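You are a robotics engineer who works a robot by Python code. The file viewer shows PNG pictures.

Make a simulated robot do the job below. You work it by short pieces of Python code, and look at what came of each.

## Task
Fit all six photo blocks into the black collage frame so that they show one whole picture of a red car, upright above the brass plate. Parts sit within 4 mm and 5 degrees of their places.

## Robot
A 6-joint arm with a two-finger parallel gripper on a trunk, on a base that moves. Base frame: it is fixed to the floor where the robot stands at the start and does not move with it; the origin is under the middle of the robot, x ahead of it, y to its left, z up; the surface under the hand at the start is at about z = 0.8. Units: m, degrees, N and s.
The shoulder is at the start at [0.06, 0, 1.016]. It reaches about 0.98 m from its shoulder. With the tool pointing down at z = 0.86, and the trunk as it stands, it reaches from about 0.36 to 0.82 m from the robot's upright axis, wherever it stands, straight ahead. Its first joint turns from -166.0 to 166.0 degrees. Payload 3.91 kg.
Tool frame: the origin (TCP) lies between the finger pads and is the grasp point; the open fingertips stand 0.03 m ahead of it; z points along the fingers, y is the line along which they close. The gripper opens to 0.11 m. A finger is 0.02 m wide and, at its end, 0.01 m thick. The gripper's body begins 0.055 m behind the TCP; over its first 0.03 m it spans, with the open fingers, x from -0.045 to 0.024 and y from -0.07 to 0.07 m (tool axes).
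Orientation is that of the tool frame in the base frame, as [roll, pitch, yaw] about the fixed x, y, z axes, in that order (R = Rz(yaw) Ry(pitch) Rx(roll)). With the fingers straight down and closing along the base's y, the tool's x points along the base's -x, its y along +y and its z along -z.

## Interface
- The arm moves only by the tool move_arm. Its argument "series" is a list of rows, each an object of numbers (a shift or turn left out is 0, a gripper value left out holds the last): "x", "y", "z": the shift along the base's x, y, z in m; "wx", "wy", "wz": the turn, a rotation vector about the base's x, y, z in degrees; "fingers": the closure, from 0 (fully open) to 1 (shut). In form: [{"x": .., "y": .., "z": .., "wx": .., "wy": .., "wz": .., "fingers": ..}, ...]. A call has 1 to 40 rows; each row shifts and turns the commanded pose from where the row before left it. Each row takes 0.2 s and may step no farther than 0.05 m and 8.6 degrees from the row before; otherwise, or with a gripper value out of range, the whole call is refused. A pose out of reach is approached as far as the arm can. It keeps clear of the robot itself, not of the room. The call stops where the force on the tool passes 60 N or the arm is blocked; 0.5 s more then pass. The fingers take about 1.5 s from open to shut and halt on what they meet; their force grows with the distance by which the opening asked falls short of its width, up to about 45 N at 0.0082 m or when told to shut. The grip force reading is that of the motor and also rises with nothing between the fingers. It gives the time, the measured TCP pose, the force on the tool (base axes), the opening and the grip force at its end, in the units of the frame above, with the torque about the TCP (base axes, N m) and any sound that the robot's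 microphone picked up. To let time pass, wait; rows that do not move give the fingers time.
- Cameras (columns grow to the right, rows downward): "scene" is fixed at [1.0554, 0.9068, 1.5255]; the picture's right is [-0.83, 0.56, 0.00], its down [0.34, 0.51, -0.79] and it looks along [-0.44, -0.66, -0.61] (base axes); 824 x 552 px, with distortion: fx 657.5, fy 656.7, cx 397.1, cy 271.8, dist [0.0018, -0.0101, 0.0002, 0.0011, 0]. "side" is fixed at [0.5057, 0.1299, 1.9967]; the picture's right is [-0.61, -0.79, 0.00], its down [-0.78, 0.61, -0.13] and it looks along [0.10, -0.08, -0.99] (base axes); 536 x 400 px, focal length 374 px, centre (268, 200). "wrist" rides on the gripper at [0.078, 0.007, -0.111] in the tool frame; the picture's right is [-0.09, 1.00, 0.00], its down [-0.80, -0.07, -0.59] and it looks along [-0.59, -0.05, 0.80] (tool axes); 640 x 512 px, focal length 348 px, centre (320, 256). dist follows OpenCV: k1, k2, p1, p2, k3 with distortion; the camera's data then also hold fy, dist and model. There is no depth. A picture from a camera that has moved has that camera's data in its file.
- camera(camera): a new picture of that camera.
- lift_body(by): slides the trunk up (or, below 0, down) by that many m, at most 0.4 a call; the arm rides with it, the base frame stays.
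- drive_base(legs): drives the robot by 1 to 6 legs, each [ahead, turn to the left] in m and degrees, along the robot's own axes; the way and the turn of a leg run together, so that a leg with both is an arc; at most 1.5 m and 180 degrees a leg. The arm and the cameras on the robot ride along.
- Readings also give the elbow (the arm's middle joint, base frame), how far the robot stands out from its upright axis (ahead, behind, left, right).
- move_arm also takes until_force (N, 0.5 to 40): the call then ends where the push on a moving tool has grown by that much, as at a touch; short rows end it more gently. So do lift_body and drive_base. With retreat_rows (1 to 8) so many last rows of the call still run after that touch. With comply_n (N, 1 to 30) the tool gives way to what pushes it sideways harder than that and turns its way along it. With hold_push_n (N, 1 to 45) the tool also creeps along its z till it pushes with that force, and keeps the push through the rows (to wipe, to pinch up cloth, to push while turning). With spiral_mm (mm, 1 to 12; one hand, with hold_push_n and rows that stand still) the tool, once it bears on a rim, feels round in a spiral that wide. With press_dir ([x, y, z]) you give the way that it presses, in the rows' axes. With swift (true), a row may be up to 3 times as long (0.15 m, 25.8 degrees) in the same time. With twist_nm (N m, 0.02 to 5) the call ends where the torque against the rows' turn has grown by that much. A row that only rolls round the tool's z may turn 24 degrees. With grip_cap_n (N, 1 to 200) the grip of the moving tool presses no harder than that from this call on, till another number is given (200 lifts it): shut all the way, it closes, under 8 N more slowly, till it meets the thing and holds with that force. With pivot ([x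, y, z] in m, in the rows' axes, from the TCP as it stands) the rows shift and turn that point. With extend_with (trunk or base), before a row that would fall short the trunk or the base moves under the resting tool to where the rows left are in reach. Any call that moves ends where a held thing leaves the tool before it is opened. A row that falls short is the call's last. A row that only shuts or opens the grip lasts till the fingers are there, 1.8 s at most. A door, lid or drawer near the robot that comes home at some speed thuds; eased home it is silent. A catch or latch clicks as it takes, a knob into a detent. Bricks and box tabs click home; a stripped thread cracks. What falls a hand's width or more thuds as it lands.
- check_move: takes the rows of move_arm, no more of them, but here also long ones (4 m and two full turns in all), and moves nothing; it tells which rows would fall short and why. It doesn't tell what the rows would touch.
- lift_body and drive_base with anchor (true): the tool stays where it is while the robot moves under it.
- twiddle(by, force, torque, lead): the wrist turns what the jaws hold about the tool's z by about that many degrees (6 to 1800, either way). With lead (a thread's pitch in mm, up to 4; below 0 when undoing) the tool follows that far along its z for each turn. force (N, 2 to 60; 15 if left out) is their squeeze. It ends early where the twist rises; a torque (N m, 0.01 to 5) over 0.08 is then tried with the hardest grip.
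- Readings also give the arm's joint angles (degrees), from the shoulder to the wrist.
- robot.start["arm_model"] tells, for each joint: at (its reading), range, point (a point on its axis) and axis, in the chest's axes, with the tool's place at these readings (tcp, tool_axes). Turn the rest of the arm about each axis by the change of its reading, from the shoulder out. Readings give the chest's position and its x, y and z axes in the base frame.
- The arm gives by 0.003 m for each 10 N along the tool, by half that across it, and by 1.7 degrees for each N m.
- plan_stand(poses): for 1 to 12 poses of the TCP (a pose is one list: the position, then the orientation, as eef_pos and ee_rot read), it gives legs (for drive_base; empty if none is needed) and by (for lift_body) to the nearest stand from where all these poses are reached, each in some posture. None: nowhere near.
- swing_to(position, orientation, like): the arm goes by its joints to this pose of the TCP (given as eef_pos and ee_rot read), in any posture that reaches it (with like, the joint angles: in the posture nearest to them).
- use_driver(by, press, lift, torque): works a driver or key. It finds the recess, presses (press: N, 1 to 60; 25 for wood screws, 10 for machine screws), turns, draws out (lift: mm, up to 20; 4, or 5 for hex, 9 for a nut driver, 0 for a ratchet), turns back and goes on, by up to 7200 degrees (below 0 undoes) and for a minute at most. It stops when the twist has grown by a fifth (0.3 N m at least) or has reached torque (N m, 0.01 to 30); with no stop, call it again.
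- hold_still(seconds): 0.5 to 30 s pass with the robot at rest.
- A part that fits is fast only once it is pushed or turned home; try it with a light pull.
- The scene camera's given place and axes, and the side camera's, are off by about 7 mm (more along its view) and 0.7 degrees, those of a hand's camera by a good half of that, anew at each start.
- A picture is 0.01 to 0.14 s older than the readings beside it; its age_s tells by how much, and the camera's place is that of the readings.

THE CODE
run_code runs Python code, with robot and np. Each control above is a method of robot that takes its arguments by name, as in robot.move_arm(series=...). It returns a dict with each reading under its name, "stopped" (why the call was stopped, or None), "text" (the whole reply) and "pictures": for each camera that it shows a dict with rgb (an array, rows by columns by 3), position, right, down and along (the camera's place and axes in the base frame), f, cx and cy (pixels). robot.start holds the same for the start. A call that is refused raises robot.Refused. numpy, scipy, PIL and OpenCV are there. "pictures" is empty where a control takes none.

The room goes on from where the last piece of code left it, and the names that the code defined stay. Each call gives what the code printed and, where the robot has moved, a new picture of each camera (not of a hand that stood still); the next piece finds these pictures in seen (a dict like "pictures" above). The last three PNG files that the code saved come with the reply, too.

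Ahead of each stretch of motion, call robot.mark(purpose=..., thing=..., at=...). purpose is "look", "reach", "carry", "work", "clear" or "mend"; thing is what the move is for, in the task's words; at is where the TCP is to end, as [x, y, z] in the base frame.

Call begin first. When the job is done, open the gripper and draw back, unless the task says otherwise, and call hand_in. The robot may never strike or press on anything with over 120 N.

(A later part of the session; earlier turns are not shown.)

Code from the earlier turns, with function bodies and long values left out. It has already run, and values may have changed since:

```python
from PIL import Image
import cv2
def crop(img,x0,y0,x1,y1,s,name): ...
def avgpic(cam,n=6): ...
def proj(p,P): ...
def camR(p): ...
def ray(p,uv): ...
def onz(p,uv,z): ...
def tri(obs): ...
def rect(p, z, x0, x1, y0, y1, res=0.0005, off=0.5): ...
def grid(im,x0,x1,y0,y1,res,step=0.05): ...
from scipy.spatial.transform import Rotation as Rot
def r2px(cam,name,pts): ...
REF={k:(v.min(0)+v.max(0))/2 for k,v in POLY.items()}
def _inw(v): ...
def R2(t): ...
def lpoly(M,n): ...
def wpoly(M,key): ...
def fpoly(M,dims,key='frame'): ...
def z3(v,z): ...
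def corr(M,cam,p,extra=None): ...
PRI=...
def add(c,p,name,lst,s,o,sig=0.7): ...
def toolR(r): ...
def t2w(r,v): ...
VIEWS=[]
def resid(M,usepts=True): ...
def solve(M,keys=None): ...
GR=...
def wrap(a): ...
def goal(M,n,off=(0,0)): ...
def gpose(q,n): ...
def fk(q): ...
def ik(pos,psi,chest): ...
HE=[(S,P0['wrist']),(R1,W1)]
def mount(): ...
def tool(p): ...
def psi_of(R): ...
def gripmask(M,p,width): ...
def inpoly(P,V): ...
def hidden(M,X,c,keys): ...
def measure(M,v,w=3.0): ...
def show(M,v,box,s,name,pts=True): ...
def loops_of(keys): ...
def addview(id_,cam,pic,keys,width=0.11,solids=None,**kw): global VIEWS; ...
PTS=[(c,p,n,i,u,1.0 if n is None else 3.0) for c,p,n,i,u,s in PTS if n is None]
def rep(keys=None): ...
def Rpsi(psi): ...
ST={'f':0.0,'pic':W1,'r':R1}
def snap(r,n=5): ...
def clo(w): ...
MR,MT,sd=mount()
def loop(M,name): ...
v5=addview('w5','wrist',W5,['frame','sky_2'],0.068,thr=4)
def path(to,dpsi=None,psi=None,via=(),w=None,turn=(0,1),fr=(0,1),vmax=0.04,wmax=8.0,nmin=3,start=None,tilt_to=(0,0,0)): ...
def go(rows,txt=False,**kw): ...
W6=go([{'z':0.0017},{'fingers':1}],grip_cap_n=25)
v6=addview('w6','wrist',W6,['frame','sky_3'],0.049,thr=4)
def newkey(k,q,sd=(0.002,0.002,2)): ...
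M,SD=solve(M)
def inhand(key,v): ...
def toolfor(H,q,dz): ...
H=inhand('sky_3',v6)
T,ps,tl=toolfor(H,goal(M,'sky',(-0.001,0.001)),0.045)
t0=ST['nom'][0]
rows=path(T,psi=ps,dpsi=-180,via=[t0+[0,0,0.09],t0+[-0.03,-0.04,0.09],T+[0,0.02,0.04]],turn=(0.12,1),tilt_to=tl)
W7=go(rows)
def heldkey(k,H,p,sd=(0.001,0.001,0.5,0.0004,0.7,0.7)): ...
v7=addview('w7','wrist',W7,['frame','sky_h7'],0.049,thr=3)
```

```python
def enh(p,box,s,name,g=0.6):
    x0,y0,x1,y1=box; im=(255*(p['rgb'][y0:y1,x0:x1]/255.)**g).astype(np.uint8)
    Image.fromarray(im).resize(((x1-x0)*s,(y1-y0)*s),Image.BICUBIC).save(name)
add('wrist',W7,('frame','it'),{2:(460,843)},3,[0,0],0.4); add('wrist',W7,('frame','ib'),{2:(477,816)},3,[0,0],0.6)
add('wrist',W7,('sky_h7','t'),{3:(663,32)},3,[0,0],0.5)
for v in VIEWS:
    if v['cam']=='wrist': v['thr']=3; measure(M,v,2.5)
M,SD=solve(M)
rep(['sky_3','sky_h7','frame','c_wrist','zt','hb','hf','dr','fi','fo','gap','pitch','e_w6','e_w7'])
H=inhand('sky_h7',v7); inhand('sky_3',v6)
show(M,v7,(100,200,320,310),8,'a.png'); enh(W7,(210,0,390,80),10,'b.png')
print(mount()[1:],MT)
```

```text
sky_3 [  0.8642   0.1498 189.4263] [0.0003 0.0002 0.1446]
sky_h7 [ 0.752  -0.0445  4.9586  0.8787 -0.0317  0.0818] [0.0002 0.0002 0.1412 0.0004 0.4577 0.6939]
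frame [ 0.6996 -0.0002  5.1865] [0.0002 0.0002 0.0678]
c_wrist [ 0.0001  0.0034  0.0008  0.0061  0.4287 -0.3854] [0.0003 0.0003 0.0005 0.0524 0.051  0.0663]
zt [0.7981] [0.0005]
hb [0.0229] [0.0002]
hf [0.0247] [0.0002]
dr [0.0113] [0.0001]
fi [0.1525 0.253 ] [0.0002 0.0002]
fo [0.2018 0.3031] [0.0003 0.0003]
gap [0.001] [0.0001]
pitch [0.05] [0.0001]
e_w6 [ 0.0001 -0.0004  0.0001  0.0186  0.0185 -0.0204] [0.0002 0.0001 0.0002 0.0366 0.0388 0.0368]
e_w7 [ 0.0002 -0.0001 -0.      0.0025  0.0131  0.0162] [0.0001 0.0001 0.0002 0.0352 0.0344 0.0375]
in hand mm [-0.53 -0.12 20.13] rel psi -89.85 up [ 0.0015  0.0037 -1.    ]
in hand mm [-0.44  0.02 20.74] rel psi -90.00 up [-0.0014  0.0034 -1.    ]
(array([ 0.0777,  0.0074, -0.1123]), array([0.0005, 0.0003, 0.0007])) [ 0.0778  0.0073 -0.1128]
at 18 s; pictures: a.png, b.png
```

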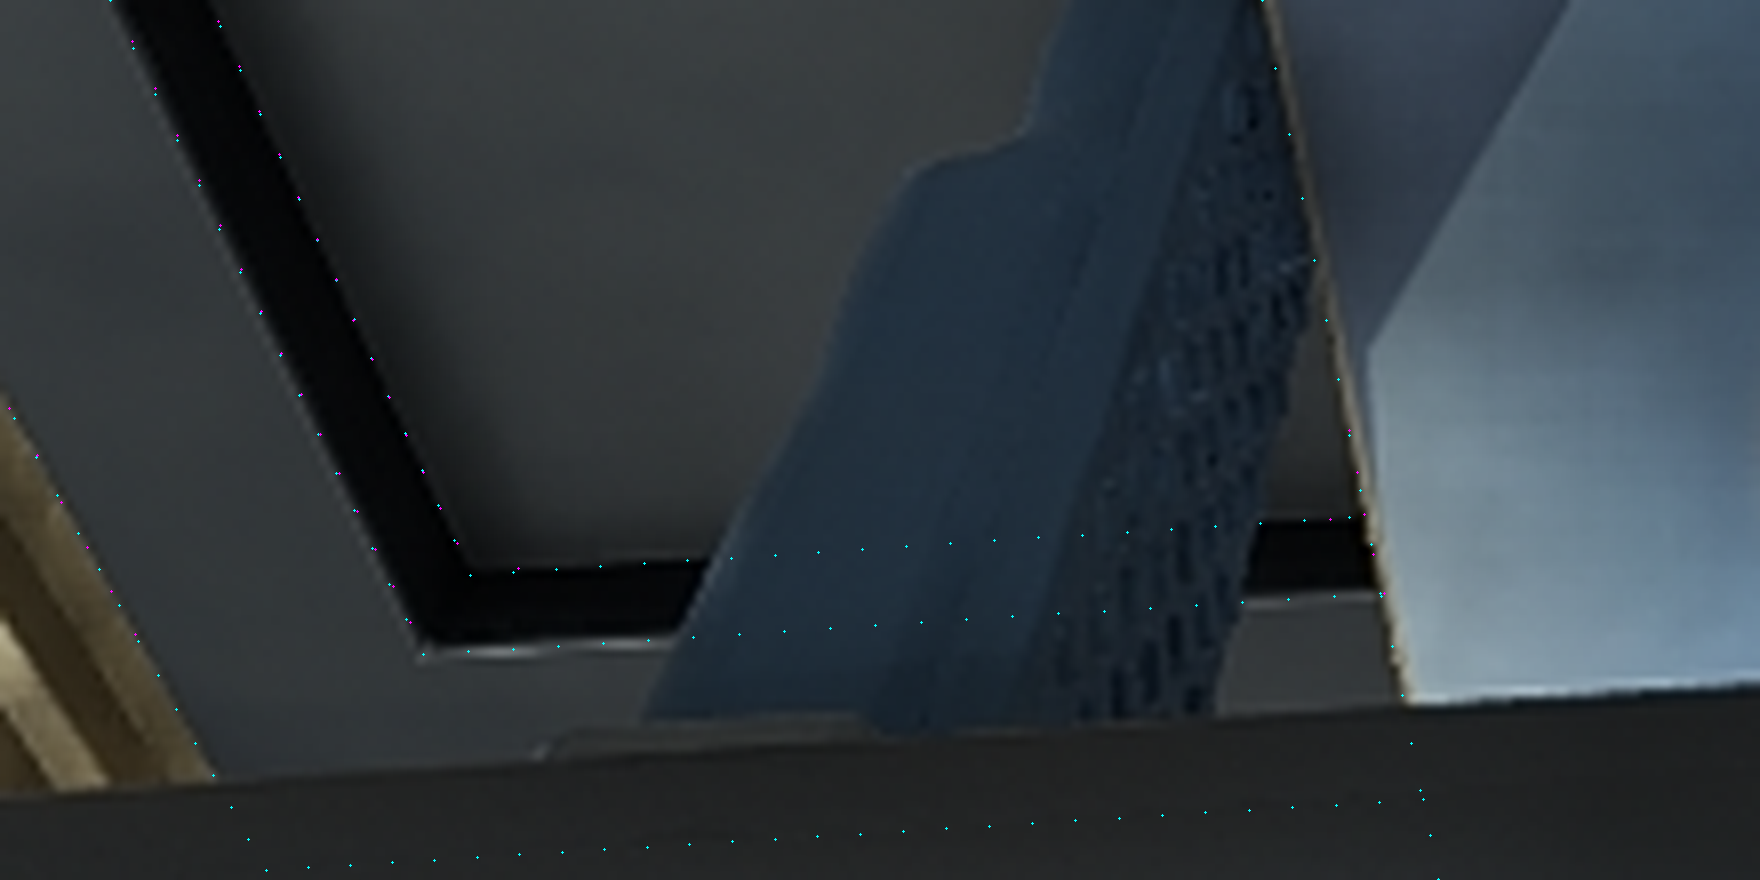

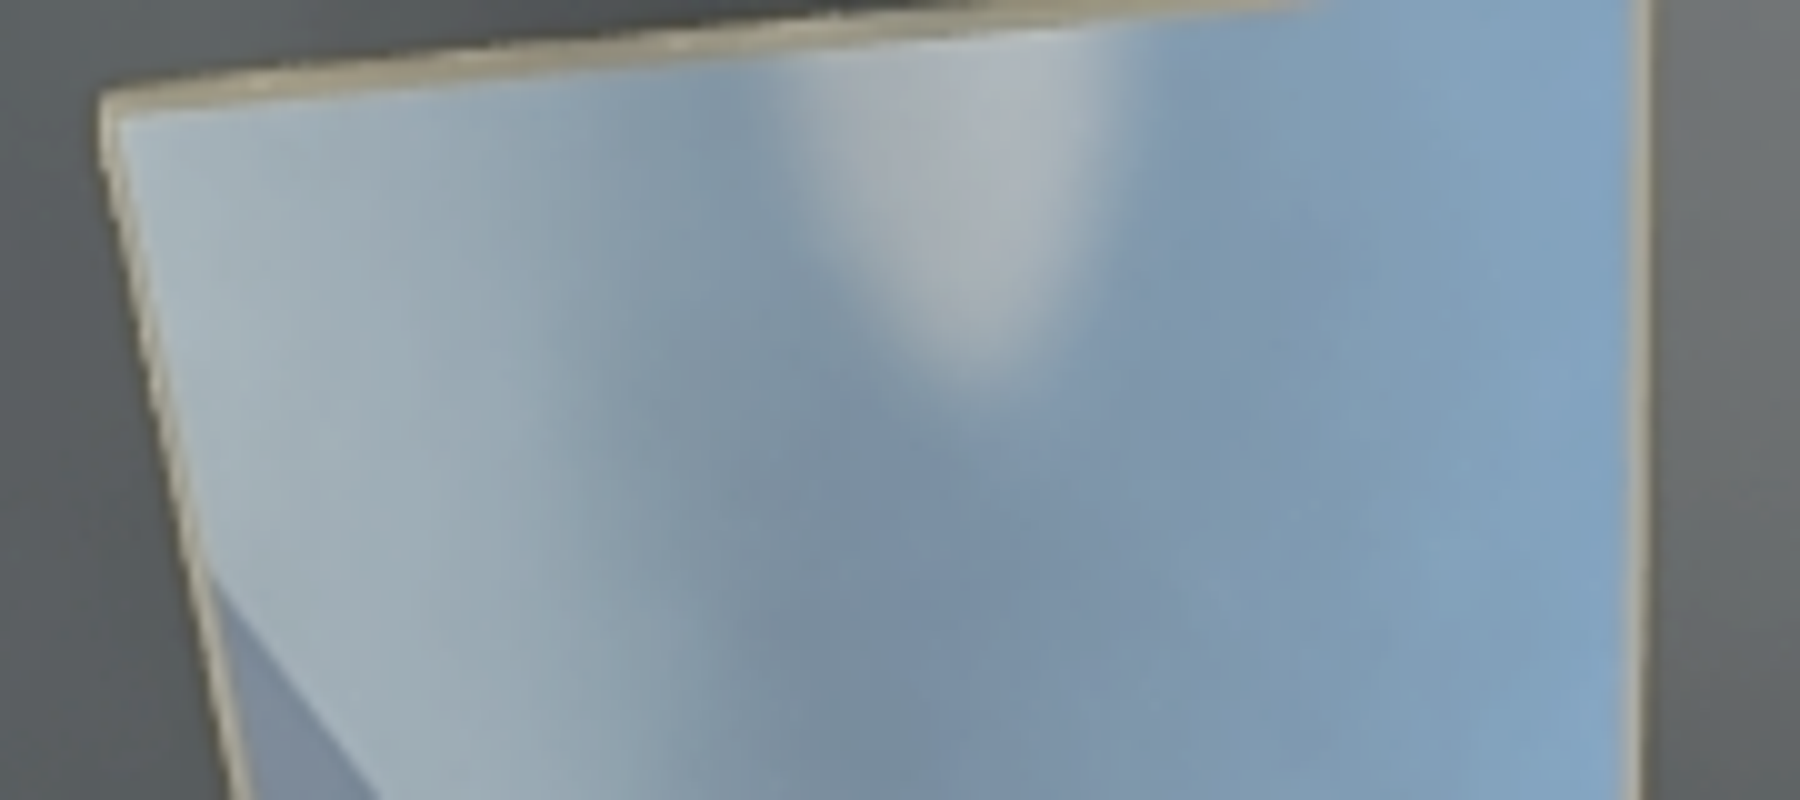

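```python
def chain(pts,vmax=0.012):
    rows=[]; st=None
    for T,ps,tl in pts:
        rows+=path(T,psi=ps,tilt_to=tl,vmax=vmax,nmin=1,start=st); st=ST['end']
    return rows
def rel(key):
    n=key.split('_')[0]; q=M[key]; f=M['frame']
    d=R2(-f[2])@(q[:2]-f[:2])-REF[n]*0.05; return np.r_[d*1000,wrap(q[2]-f[2])].round(2)
rows=chain([toolfor(H,goal(M,'sky',(-0.001,0.001)),0.006),toolfor(H,goal(M,'sky',(0.0013,-0.0013)),0.002),toolfor(H,goal(M,'sky',(0.0013,-0.0013)),-0.0008)])
W8=go(rows,until_force=7,txt=True)
heldkey('sky_h8',H,W8); v8=addview('w8','wrist',W8,['frame','sky_h8'],0.049,thr=3)
measure(M,v8,3); M,SD=solve(M); print(rel('sky_h8')); rep(['sky_h8','frame','e_w8','zt','hf','dr','hb'])
show(M,v8,(0,0,640,310),3,'a.png'); enh(W8,(330,0,450,190),6,'b.png')
```

```text
clock: 20.0
eef_pos: [0.7543, -0.0458, 0.8567]
ee_rot: [179.8, -0.1, 95.2]
ft_force: [-2.5, 0.3, 4.4]
torque: [0.07, -0.01, 0.06]
width: 0.0486
finger_force: 21.9
joint angles: [4.7, 39.1, 0.0, 97.3, 0.2, 43.4, 80.0]
elbow: [0.4721, -0.0234, 1.3036]
joints allow a turn about the tool's z of: [90.0, -250.0]
trunk travel left (down, up): [-0.441, 0.169]
robot x, y, heading: [0.1327, -0.0003, 0.3]
stands out: [0.68, 0.26, 0.263, 0.263]
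chest position: [0.1323, 0.0003, 1.0163]
chest axes: [[1.0, -0.0002, 0.0005], [0.0002, 1.0, 0.0], [-0.0005, 0.0, 1.0]]
tool [ 0.7546 -0.0444  0.8558] psi -84.80 tilt [ 0.06 -0.18 -0.  ] | read [0.7543, -0.0458, 0.8567] [179.8, -0.1, 95.2] F [-2.5, 0.3, 4.4] w 0.0486 grip 21.9 stop None
   off aim mm [-0.8  1.7  2. ] deg [-0.05  0.03 -0.13]
[0.62 1.13 0.01]
sky_h8 [ 0.7545 -0.0442  5.1551  0.8355 -0.1358 -0.0179] [0.0002 0.0003 0.1312 0.0003 0.4436 0.6921]
frame [ 0.6997 -0.      5.1424] [0.0002 0.0002 0.0651]
e_w8 [-0.     -0.0002  0.0003  0.0203  0.0285  0.0104] [0.0002 0.0002 0.0002 0.0384 0.0348 0.0384]
zt [0.7983] [0.0004]
hf [0.0247] [0.0002]
dr [0.0113] [0.0001]
hb [0.0228] [0.0002]
at 20 s; pictures: scene, wrist, side, a.png, b.png
```

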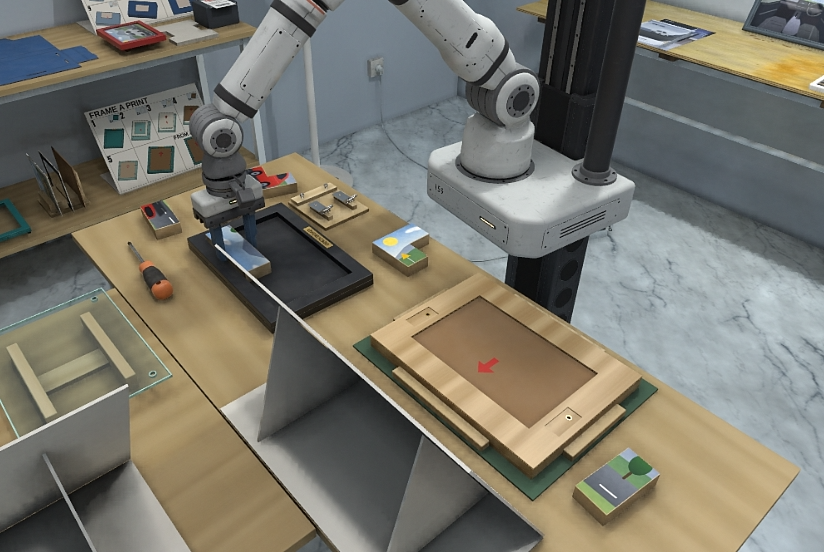

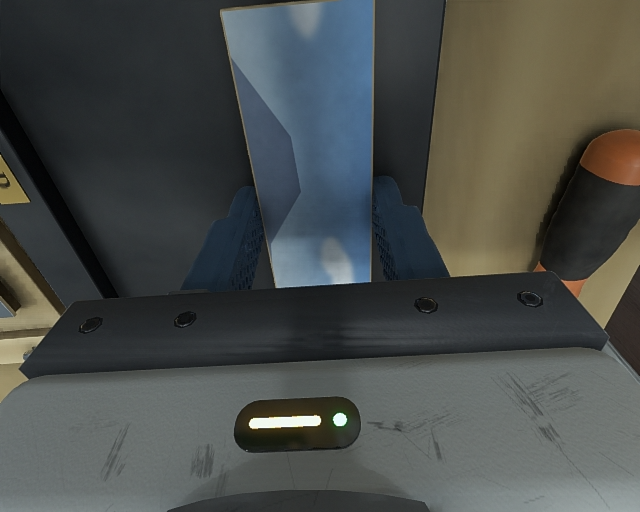

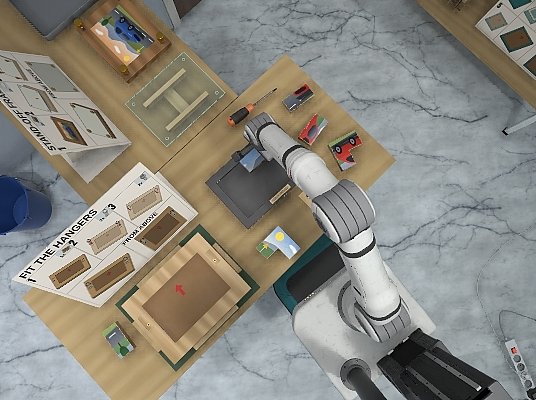

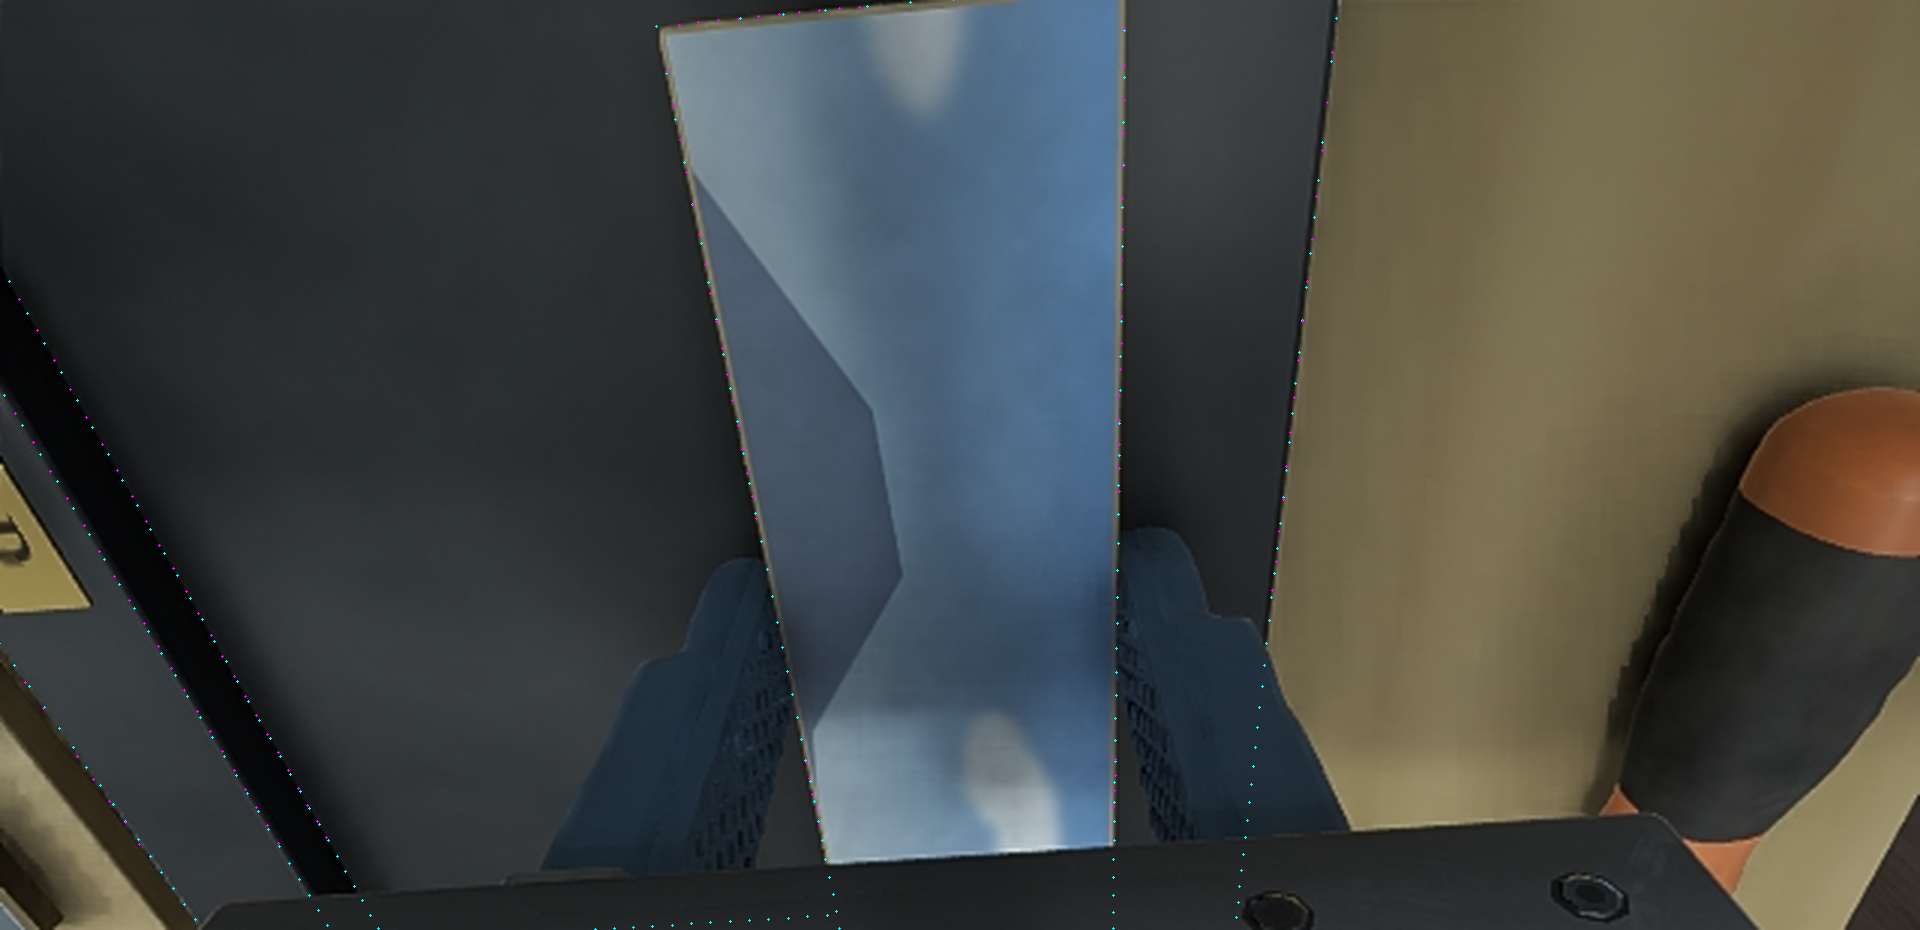

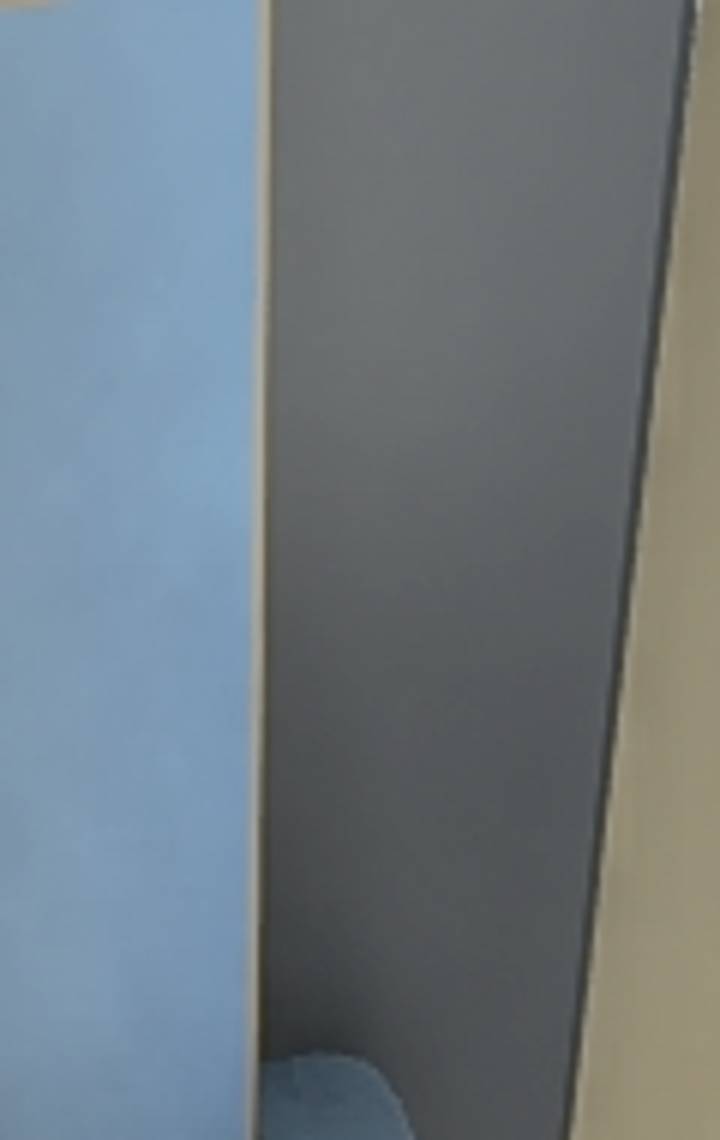

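```python
def fr(dx,dy,dz=0,n=1):
    d=R2(M['frame'][2])@[dx,dy]; return [{'x':float(d[0]/n),'y':float(d[1]/n),'z':dz/n} for _ in range(n)]
def local(v,keys,ws=(3,2)):
    global M,SD,VIEWS,PTS
    V,Pp=VIEWS,PTS; VIEWS=[v]; PTS=[p for p in Pp if p[1] is v['pic']]
    try:
        for w in ws: measure(M,v,w); M,SD=solve(M,keys+(['e_'+v['id']] if v['cam']=='wrist' else []))
    finally: VIEWS,PTS=V,Pp
W9=go(fr(0.0005,-0.0028,0.0008,3),until_force=6)
heldkey('sky_h9',H,W9); v9=addview('w9','wrist',W9,['frame','sky_h9'],0.049,thr=3); local(v9,['sky_h9'])
print(rel('sky_h9')); rep(['sky_h9','e_w9'])
for v in (v7,v8,v9): 
    q=corr(M,'wrist',v['pic']); 
    if v is v7: PL=onz(q,np.array([266,507])/3,0.8235); print(PL)
    print(proj(q,PL))
Image.fromarray(np.hstack([cv2.resize(p['rgb'][170:230,0:60],None,fx=10,fy=10,interpolation=cv2.INTER_CUBIC) for p in (W8,W9)])).save('a.png')
```

```text
torque: [0.02, 0.0, 0.0] ; joint angles: [4.8, 39.1, 0.0, 97.2, 0.2, 43.6, 79.8]
tool [ 0.7539 -0.0468  0.8556] psi -84.84 tilt [ 0.   -0.07  0.  ] | read [0.7542, -0.0462, 0.8576] [179.9, -0.1, 95.2] F [-2.6, 3.3, 3.0] w 0.0486 grip 21.4 stop None
   off aim mm [-2.   1.6  0.5] deg [-0.09  0.13 -0.15]
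[ 0.48 -1.26 -0.03]
sky_h9 [ 0.7546 -0.0466  5.1111  0.8354 -0.1097  0.1029] [0.0001 0.0002 0.124  0.0003 0.4205 0.6893]
e_w9 [ 0.0006 -0.0001  0.0001  0.0214  0.0921  0.035 ] [0.0001 0.0002 0.0001 0.0379 0.033  0.0379]
[ 0.6218 -0.0483  0.8235]
[ 88.6667 169.    ]
[ 33.2432 204.1111]
[ 32.4972 199.5895]
at 21 s; pictures: scene, wrist, side, a.png
```

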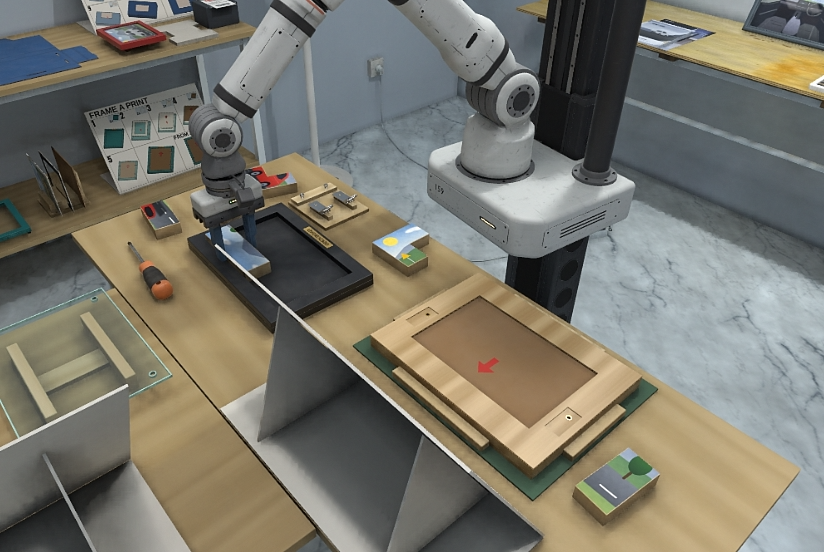

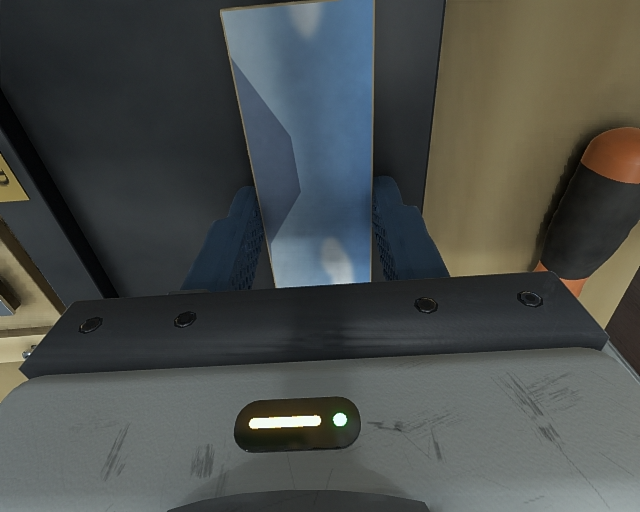

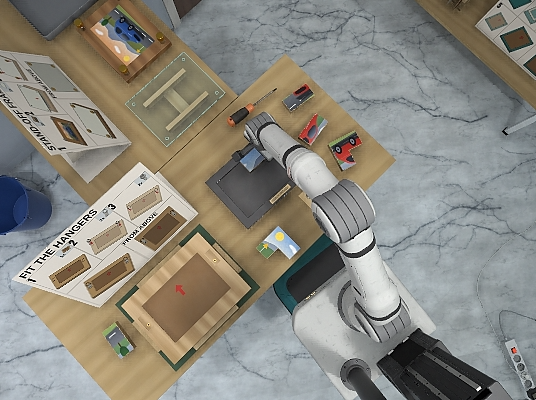

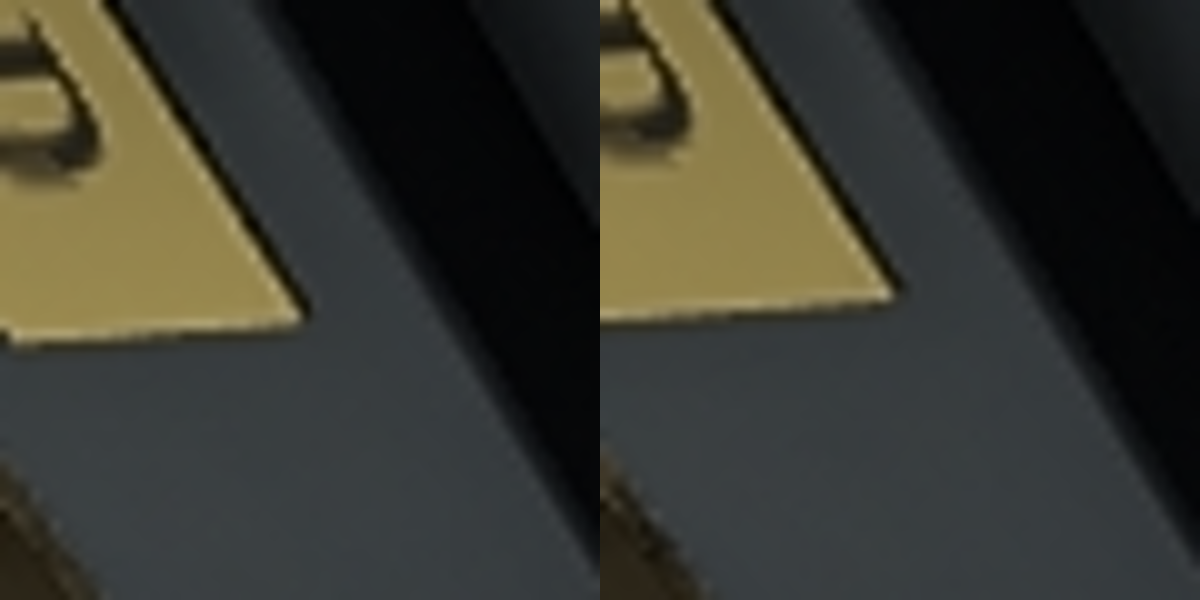

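```python
print([robot.camera(camera='wrist')['pictures']['wrist']['position'] for _ in range(3)], ST['r']['pictures'].get('wrist',{}).get('position'))
GR['tree']=((0,0),180)
t0=ST['nom'][0]
robot.mark(purpose='clear',thing='photo block with sky and cloud',at=[float(t0[0]),float(t0[1]),float(t0[2])])
W10=go([{'fingers':clo(0.072)}])
a,pa=gpose(M['tree'],'tree'); t0=ST['nom'][0]; T=np.r_[a,0.893]
rows=path(T,psi=pa,via=[t0+[0,0,0.16],t0+[-0.03,0.03,0.12],T+[0,-0.1,0.07],T+[0,0,0.06]],turn=(0.18,0.95),vmax=0.045)
print(ST['P'][:10]); c=robot.check_move(series=rows)['text']; print(c)
assert 'every row' in c
robot.mark(purpose='reach',thing='photo block with the tree',at=[float(a[0]),float(a[1]),0.843])
W11=go(rows)
v11=addview('w11','wrist',W11,['tree'],0.072,thr=4); measure(M,v11,5); show(M,v11,(60,0,640,310),3,'a.png')
SC=avgpic('scene'); crop(SC['rgb'],170,190,390,345,6,'b.png')
```

```text
[array([0.754 , 0.0313, 0.9684]), array([0.754 , 0.0313, 0.9684]), array([0.754 , 0.0313, 0.9684])] None
mean force: [-0.47, -0.06, 0.43] ; torque: [0.01, 0.01, 0.02] ; joint angles: [4.8, 39.1, 0.0, 97.3, 0.2, 43.5, 79.9]
tool [ 0.754  -0.0468  0.8554] psi -84.85 tilt [-0.01 -0.13  0.  ] | read [0.7543, -0.0462, 0.8573] [179.8, -0.1, 95.2] F [0.1, 0.0, -0.3] w 0.0727 grip 0.0 stop None
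   off aim mm [-1.4  1.2  0.2] deg [-0.08  0.03 -0.11]
[[  0.755   -0.0477   0.8552 -84.7637]
 [  0.755   -0.0477   0.8601 -84.7637]
 [  0.7548  -0.0474   0.8748 -84.7637]
 [  0.7535  -0.0452   0.899  -84.7637]
 [  0.7481  -0.0333   0.9302 -84.7637]
 [  0.7354  -0.0002   0.9539 -83.8042]
 [  0.7211   0.041    0.9642 -80.2758]
 [  0.7071   0.0835   0.9687 -74.8533]
 [  0.6936   0.1263   0.9705 -69.3395]
 [  0.6804   0.1693   0.9709 -63.8257]]
every row is in reach
torque: [0.05, 0.01, 0.0] ; joint angles: [-60.8, 66.6, 0.0, 35.7, 0.0, 77.5, 59.7]
tool [0.5592 0.6569 0.8919] psi 1.04 tilt [ 0.04 -0.17  0.  ] | read [0.5601, 0.6563, 0.8919] [179.8, 0.1, -178.9] F [-0.6, 0.0, -0.8] w 0.0727 grip 0.0 stop None
   off aim mm [ 1.1 -0.3 -1.1] deg [ 0.04 -0.17 -0.13]
at 27 s; pictures: scene, wrist, side, a.png, b.png
```

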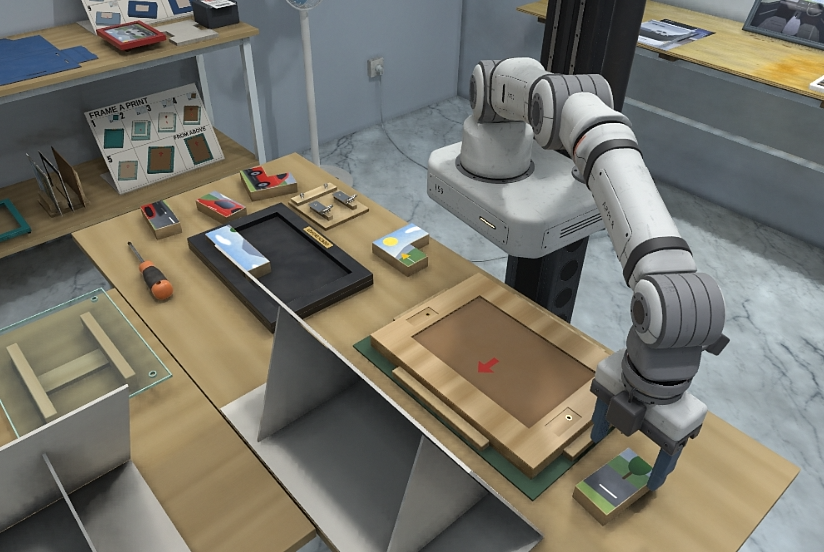

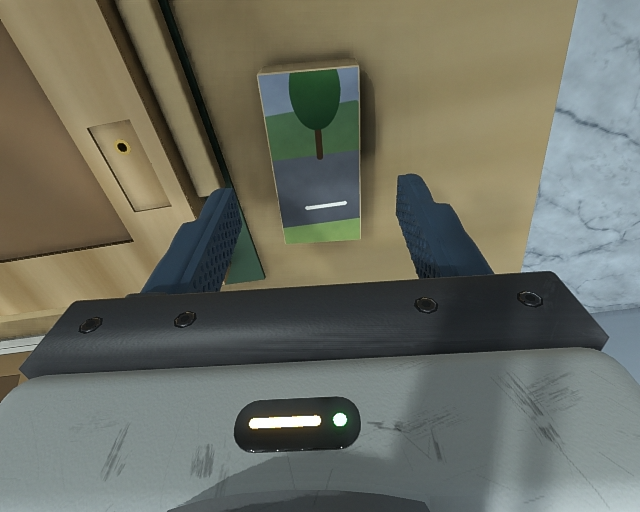

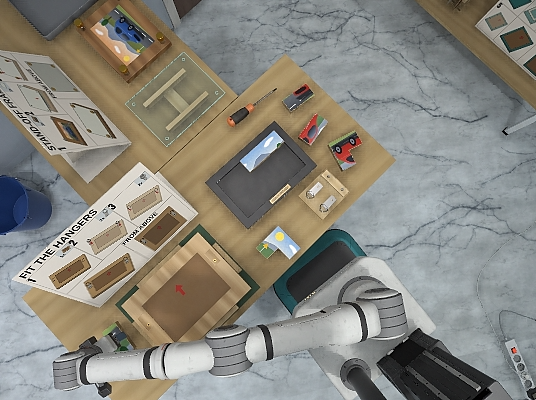

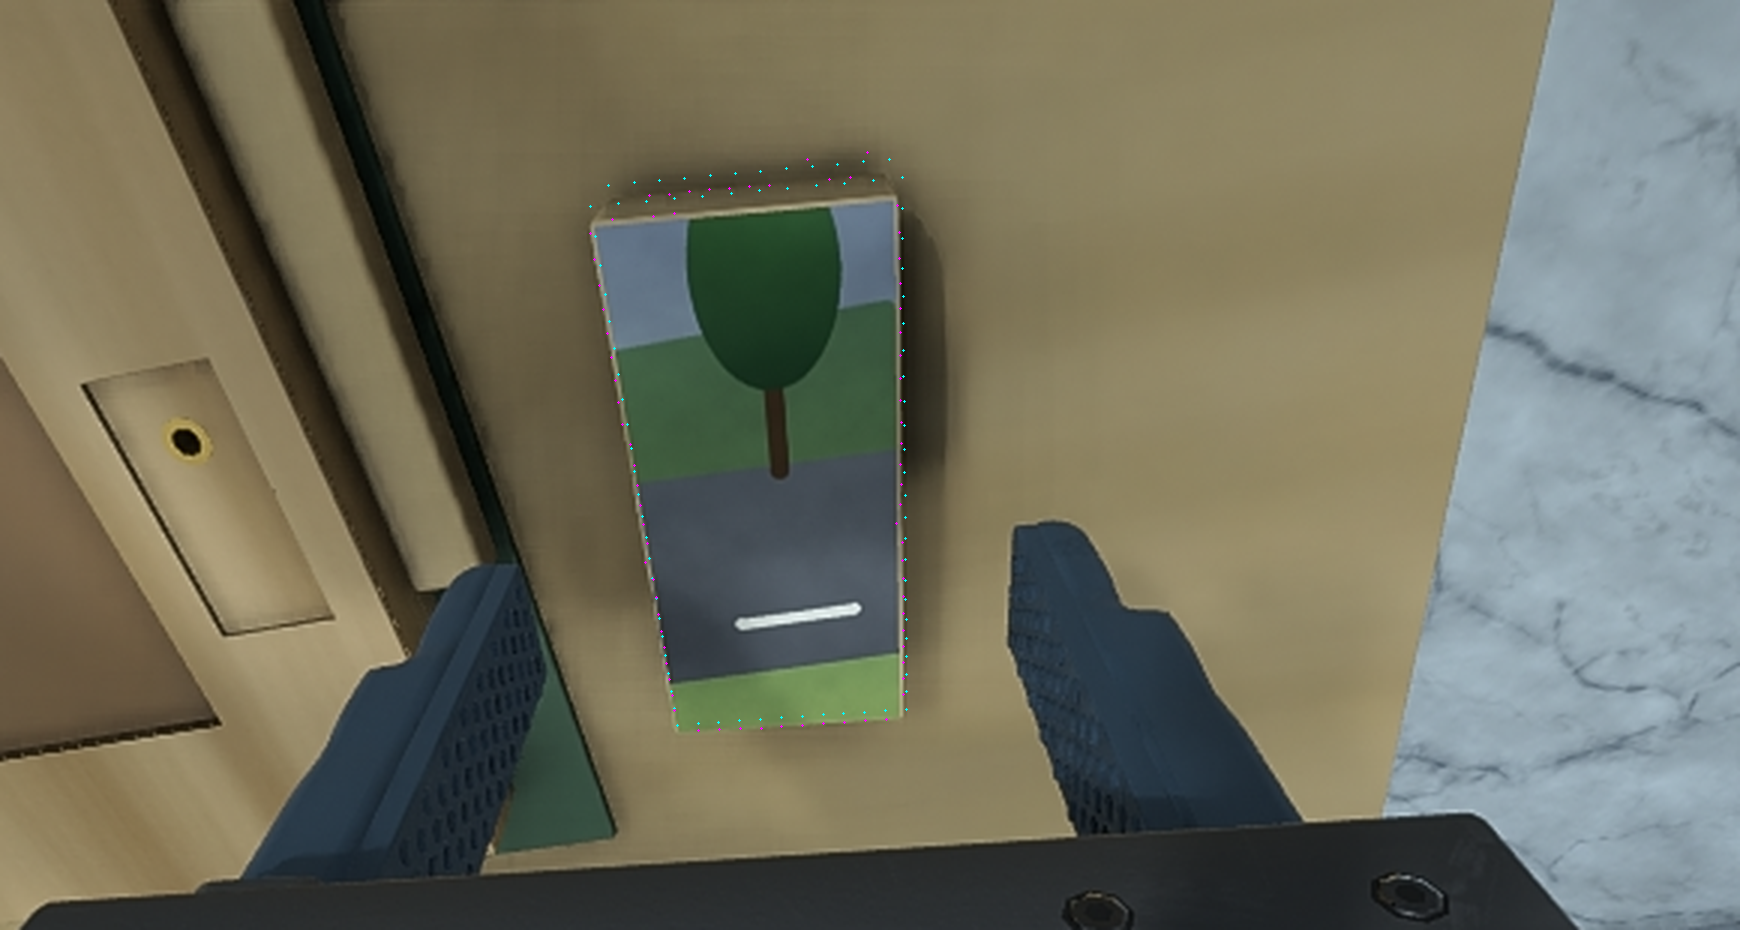

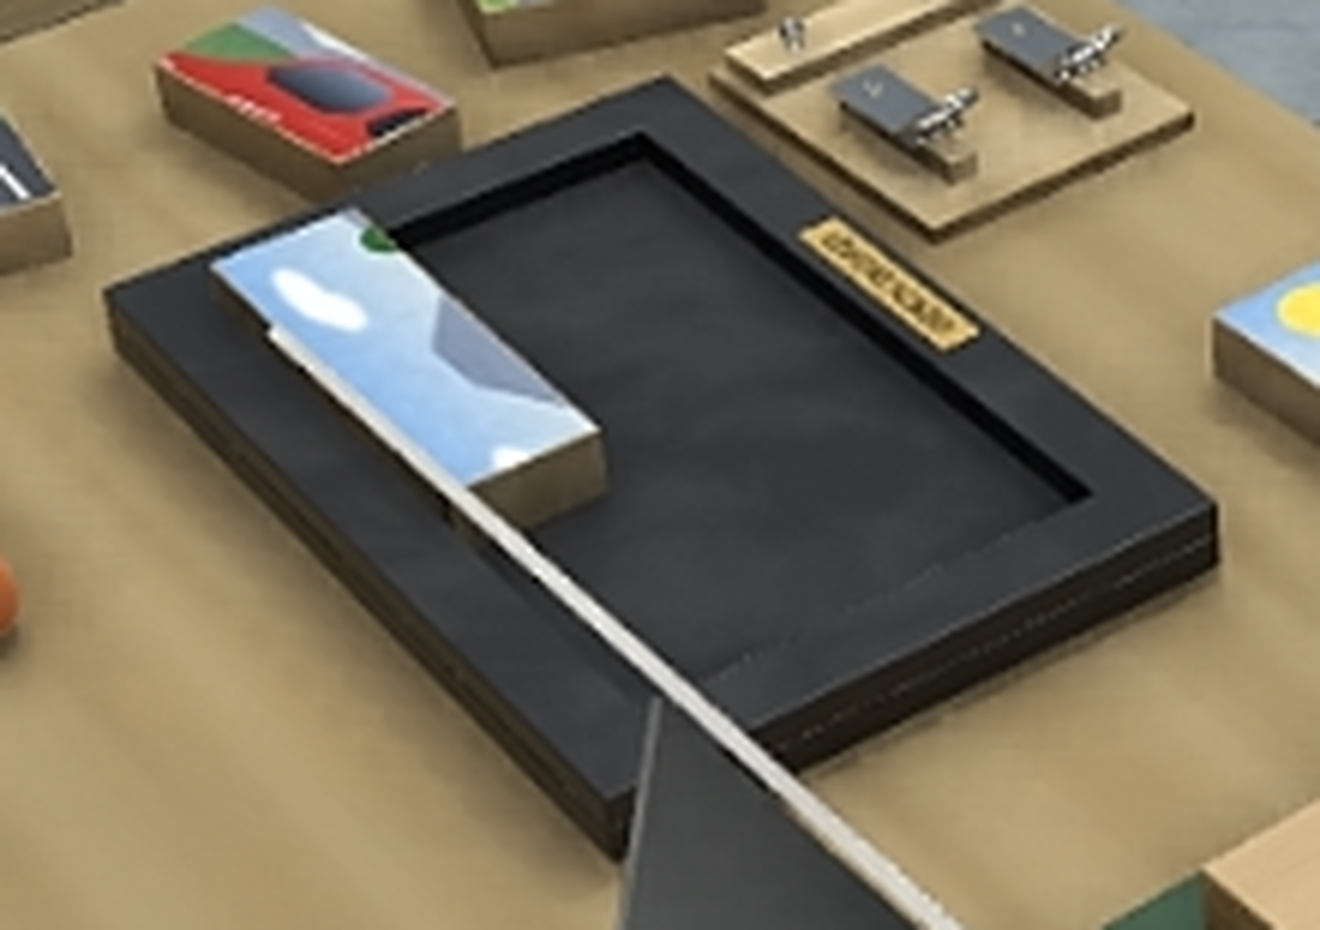

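```python
for k in PRI:
    if k.startswith('e_'): PRI[k]=(np.zeros(6),np.array([.0005]*3+[.06]*3))
_addview0=addview
def addview(id_,cam,pic,keys,width=0.11,solids=None,**kw):
    v=_addview0(id_,cam,pic,keys,width,solids,**kw)
    if cam=='wrist': PRI['e_'+id_]=(np.zeros(6),np.array([.0005]*3+[.06]*3))
    return v
newkey('tree_h11',[*M['tree'],0.821,0,0],(.01,.01,5,.02,5,5))
v11=addview('w11','wrist',W11,['tree_h11'],0.072,thr=4)
add('wrist',W11,('tree_h11','t'),{0:(592,223),1:(896,197),2:(903,717),3:(677,732)},3,[60,0],0.5)
M,SD=solve(M,['tree_h11']); rep(['tree_h11','tree']); local(v11,['tree_h11'],(2,2)); rep(['tree_h11'])
show(M,v11,(220,40,420,260),6,'a.png')
print(ST['r']['text'])
for r,p in HE: print(((np.array(r['eef_pos'])-tool(p)[0])*1000).round(1), np.degrees(Rot.from_matrix(toolR(r)@tool(p)[1].T).as_rotvec()).round(2))
```

```text
tree_h11 [  0.5611   0.6565 181.1586   0.819    0.4544  -0.7838] [0.0002 0.0001 0.1639 0.0008 0.9761 0.6737]
tree [  0.5582   0.6572 181.1671] None
tree_h11 [  0.5607   0.6566 181.2286   0.8204   1.0578   0.3138] [0.0002 0.0002 0.1311 0.0005 0.7505 0.3585]
clock: 27.0
eef_pos: [0.5601, 0.6563, 0.8919]
ee_rot: [179.8, 0.1, -178.9]
ft_force: [-0.6, 0.0, -0.8]
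torque: [0.05, 0.01, 0.0]
width: 0.0727
finger_force: 0.0
joint angles: [-60.8, 66.6, 0.0, 35.7, 0.0, 77.5, 59.7]
elbow: [0.3808, 0.3304, 1.1388]
joints allow a turn about the tool's z of: [110.0, -230.0]
trunk travel left (down, up): [-0.441, 0.169]
robot x, y, heading: [0.1327, -0.0003, 0.3]
stands out: [0.48, 0.26, 0.713, 0.263]
chest position: [0.132, 0.0004, 1.0159]
chest axes: [[1.0, -0.0002, -0.0001], [0.0002, 1.0, -0.0001], [0.0001, 0.0001, 1.0]]
[-0.4 -0.5  0.5] [ 0.1  -0.02 -0.04]
[ 0.5  0.5 -0.6] [ 0.12 -0.05  0.  ]
[ 0.1 -0.1  0.1] [-0.04 -0.23  0.04]
[-0.1  0.2  1.1] [0.   0.04 0.11]
[0.1 0.2 0.5] [-0.05 -0.04  0.05]
[ 0.2 -0.4 -0.2] [-0.13 -0.01  0.07]
[ 0.5 -1.2  0.5] [-0.1  -0.01 -0.  ]
[-0.2  0.3  1.8] [ 0.05 -0.09 -0.01]
[-0.3 -1.4  0.9] [ 0.06 -0.01 -0.  ]
[0.3 0.6 2. ] [ 0.11 -0.02  0.04]
[0.3 0.6 1.9] [ 0.12 -0.06  0.05]
[ 0.9 -0.6  0. ] [0.16 0.08 0.06]
at 27 s; pictures: a.png
```

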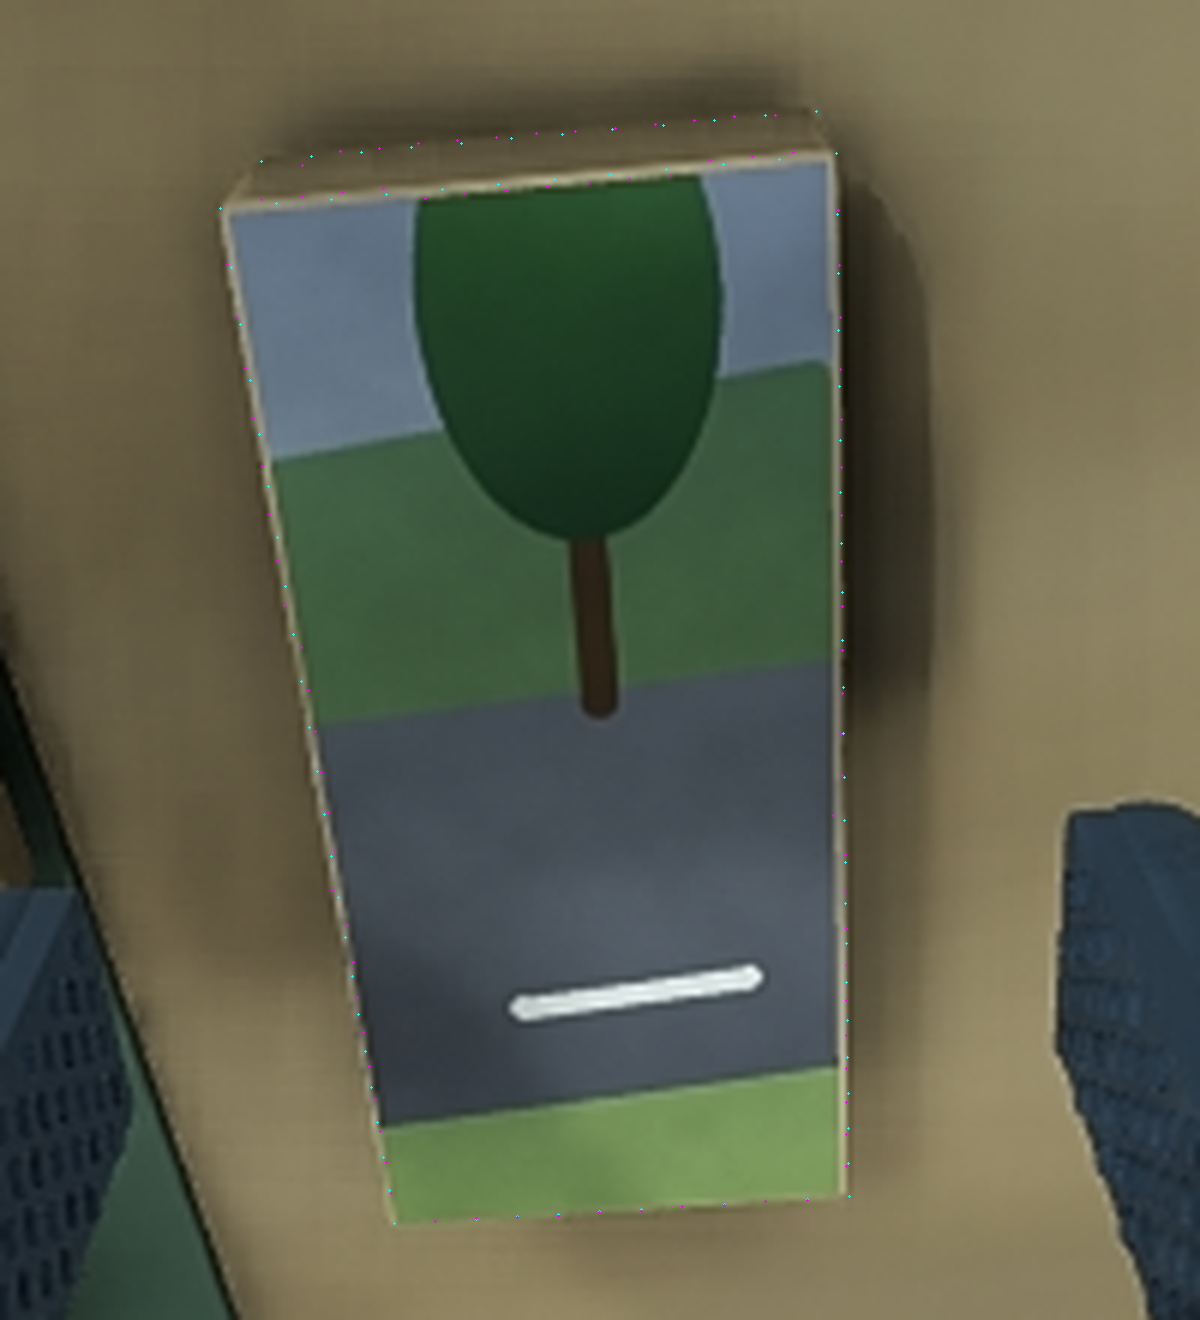

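```python
def snap(r,n=5):
    p=avgpic('wrist',n); HE.append((r,dict(p)))
    p['position']=p['position']+0.5*(np.array(r['eef_pos'])-[0,0,0.0008]-tool(p)[0])
    ST['pic']=p; ST['r']=r; t,R=tool(p); ps=psi_of(R)
    print('tool',t,'psi %.2f'%ps,'tilt',np.degrees(Rot.from_matrix(R@Rpsi(ps).T).as_rotvec()).round(2),'F',r['ft_force'],'w',r['width'],'grip',r['finger_force'],'stop',r['stopped'])
    return p
def same(key,p1,p2,w):
    # does the block's top look the same in two wrist pictures?
    L=loop(M,(key,'t')); g=np.mgrid[L[:,0].min():L[:,0].max():0.001,L[:,1].min():L[:,1].max():0.001].reshape(2,-1).T; g=z3(g[inpoly(g,L)],L[:,2].mean())
    ok=np.ones(len(g),bool); cols=[]
    for p in (p1,p2):
        u=proj(corr(M,'wrist',p),g); ok&=(u[:,0]>1)&(u[:,0]<639)&(u[:,1]>1)&(u[:,1]<510); u=np.clip(u,0,[639,511]).astype(int)
        ok&=gripmask(M,p,w)[u[:,1],u[:,0]]==0; c=p['rgb'][u[:,1],u[:,0]].astype(float)+10; cols.append(c/c.sum(1,keepdims=True))
    a,b=[c[ok]-c[ok].mean(0) for c in cols]; return (a*b).sum()/np.sqrt((a*a).sum()*(b*b).sum())
newkey('tree_2',M['tree_h11'][:3])
PTS=[p for p in PTS if p[1] is not W11]; del M['tree_h11']
v11=addview('w11','wrist',W11,['tree_2'],0.072,thr=4); local(v11,['tree_2'],(2,2))
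a,pa=gpose(M['tree_2'],'tree'); ZG=0.8418
W12=go(path([*a,ZG],psi=pa,vmax=0.02))
s=same('tree_2',W11,W12,0.072); print('match',s)
if s>0.85:
    W13=go([{'fingers':1}])
    newkey('tree_3',M['tree_2']); v13=addview('w13','wrist',W13,['tree_3'],0.049,thr=4); local(v13,['tree_3'],(5,3,2)); H=inhand('tree_3',v13)
    show(M,v13,(200,0,440,300),4,'a.png')
```

```text
torque: [0.04, -0.01, -0.02] ; joint angles: [-60.6, 69.1, 0.0, 38.6, 0.0, 72.1, 59.6]
tool [0.5615 0.6553 0.8413] psi 1.07 tilt [ 0.16 -0.16  0.  ] F [-0.2, 0.8, 0.6] w 0.0727 grip 0.0 stop None
   off aim mm [ 0.7 -1.4 -0.5] deg [ 0.16 -0.16 -0.18]
match 0.9180753454156922
mean force: [-0.12, 0.05, -0.05] ; torque: [-0.03, 0.03, -0.01] ; joint angles: [-60.6, 69.2, 0.0, 38.5, 0.0, 72.2, 59.4]
tool [0.5619 0.6553 0.8405] psi 1.22 tilt [ 0.19 -0.11  0.  ] F [0.0, -0.8, -0.7] w 0.0485 grip 21.8 stop None
   off aim mm [ 0.9 -1.1 -1.1] deg [ 0.15 -0.07  0.02]
in hand mm [ 0.22 -0.1  19.42] rel psi 179.93 up [-0.0023  0.0033 -1.    ]
at 30 s; pictures: scene, wrist, side, a.png
```

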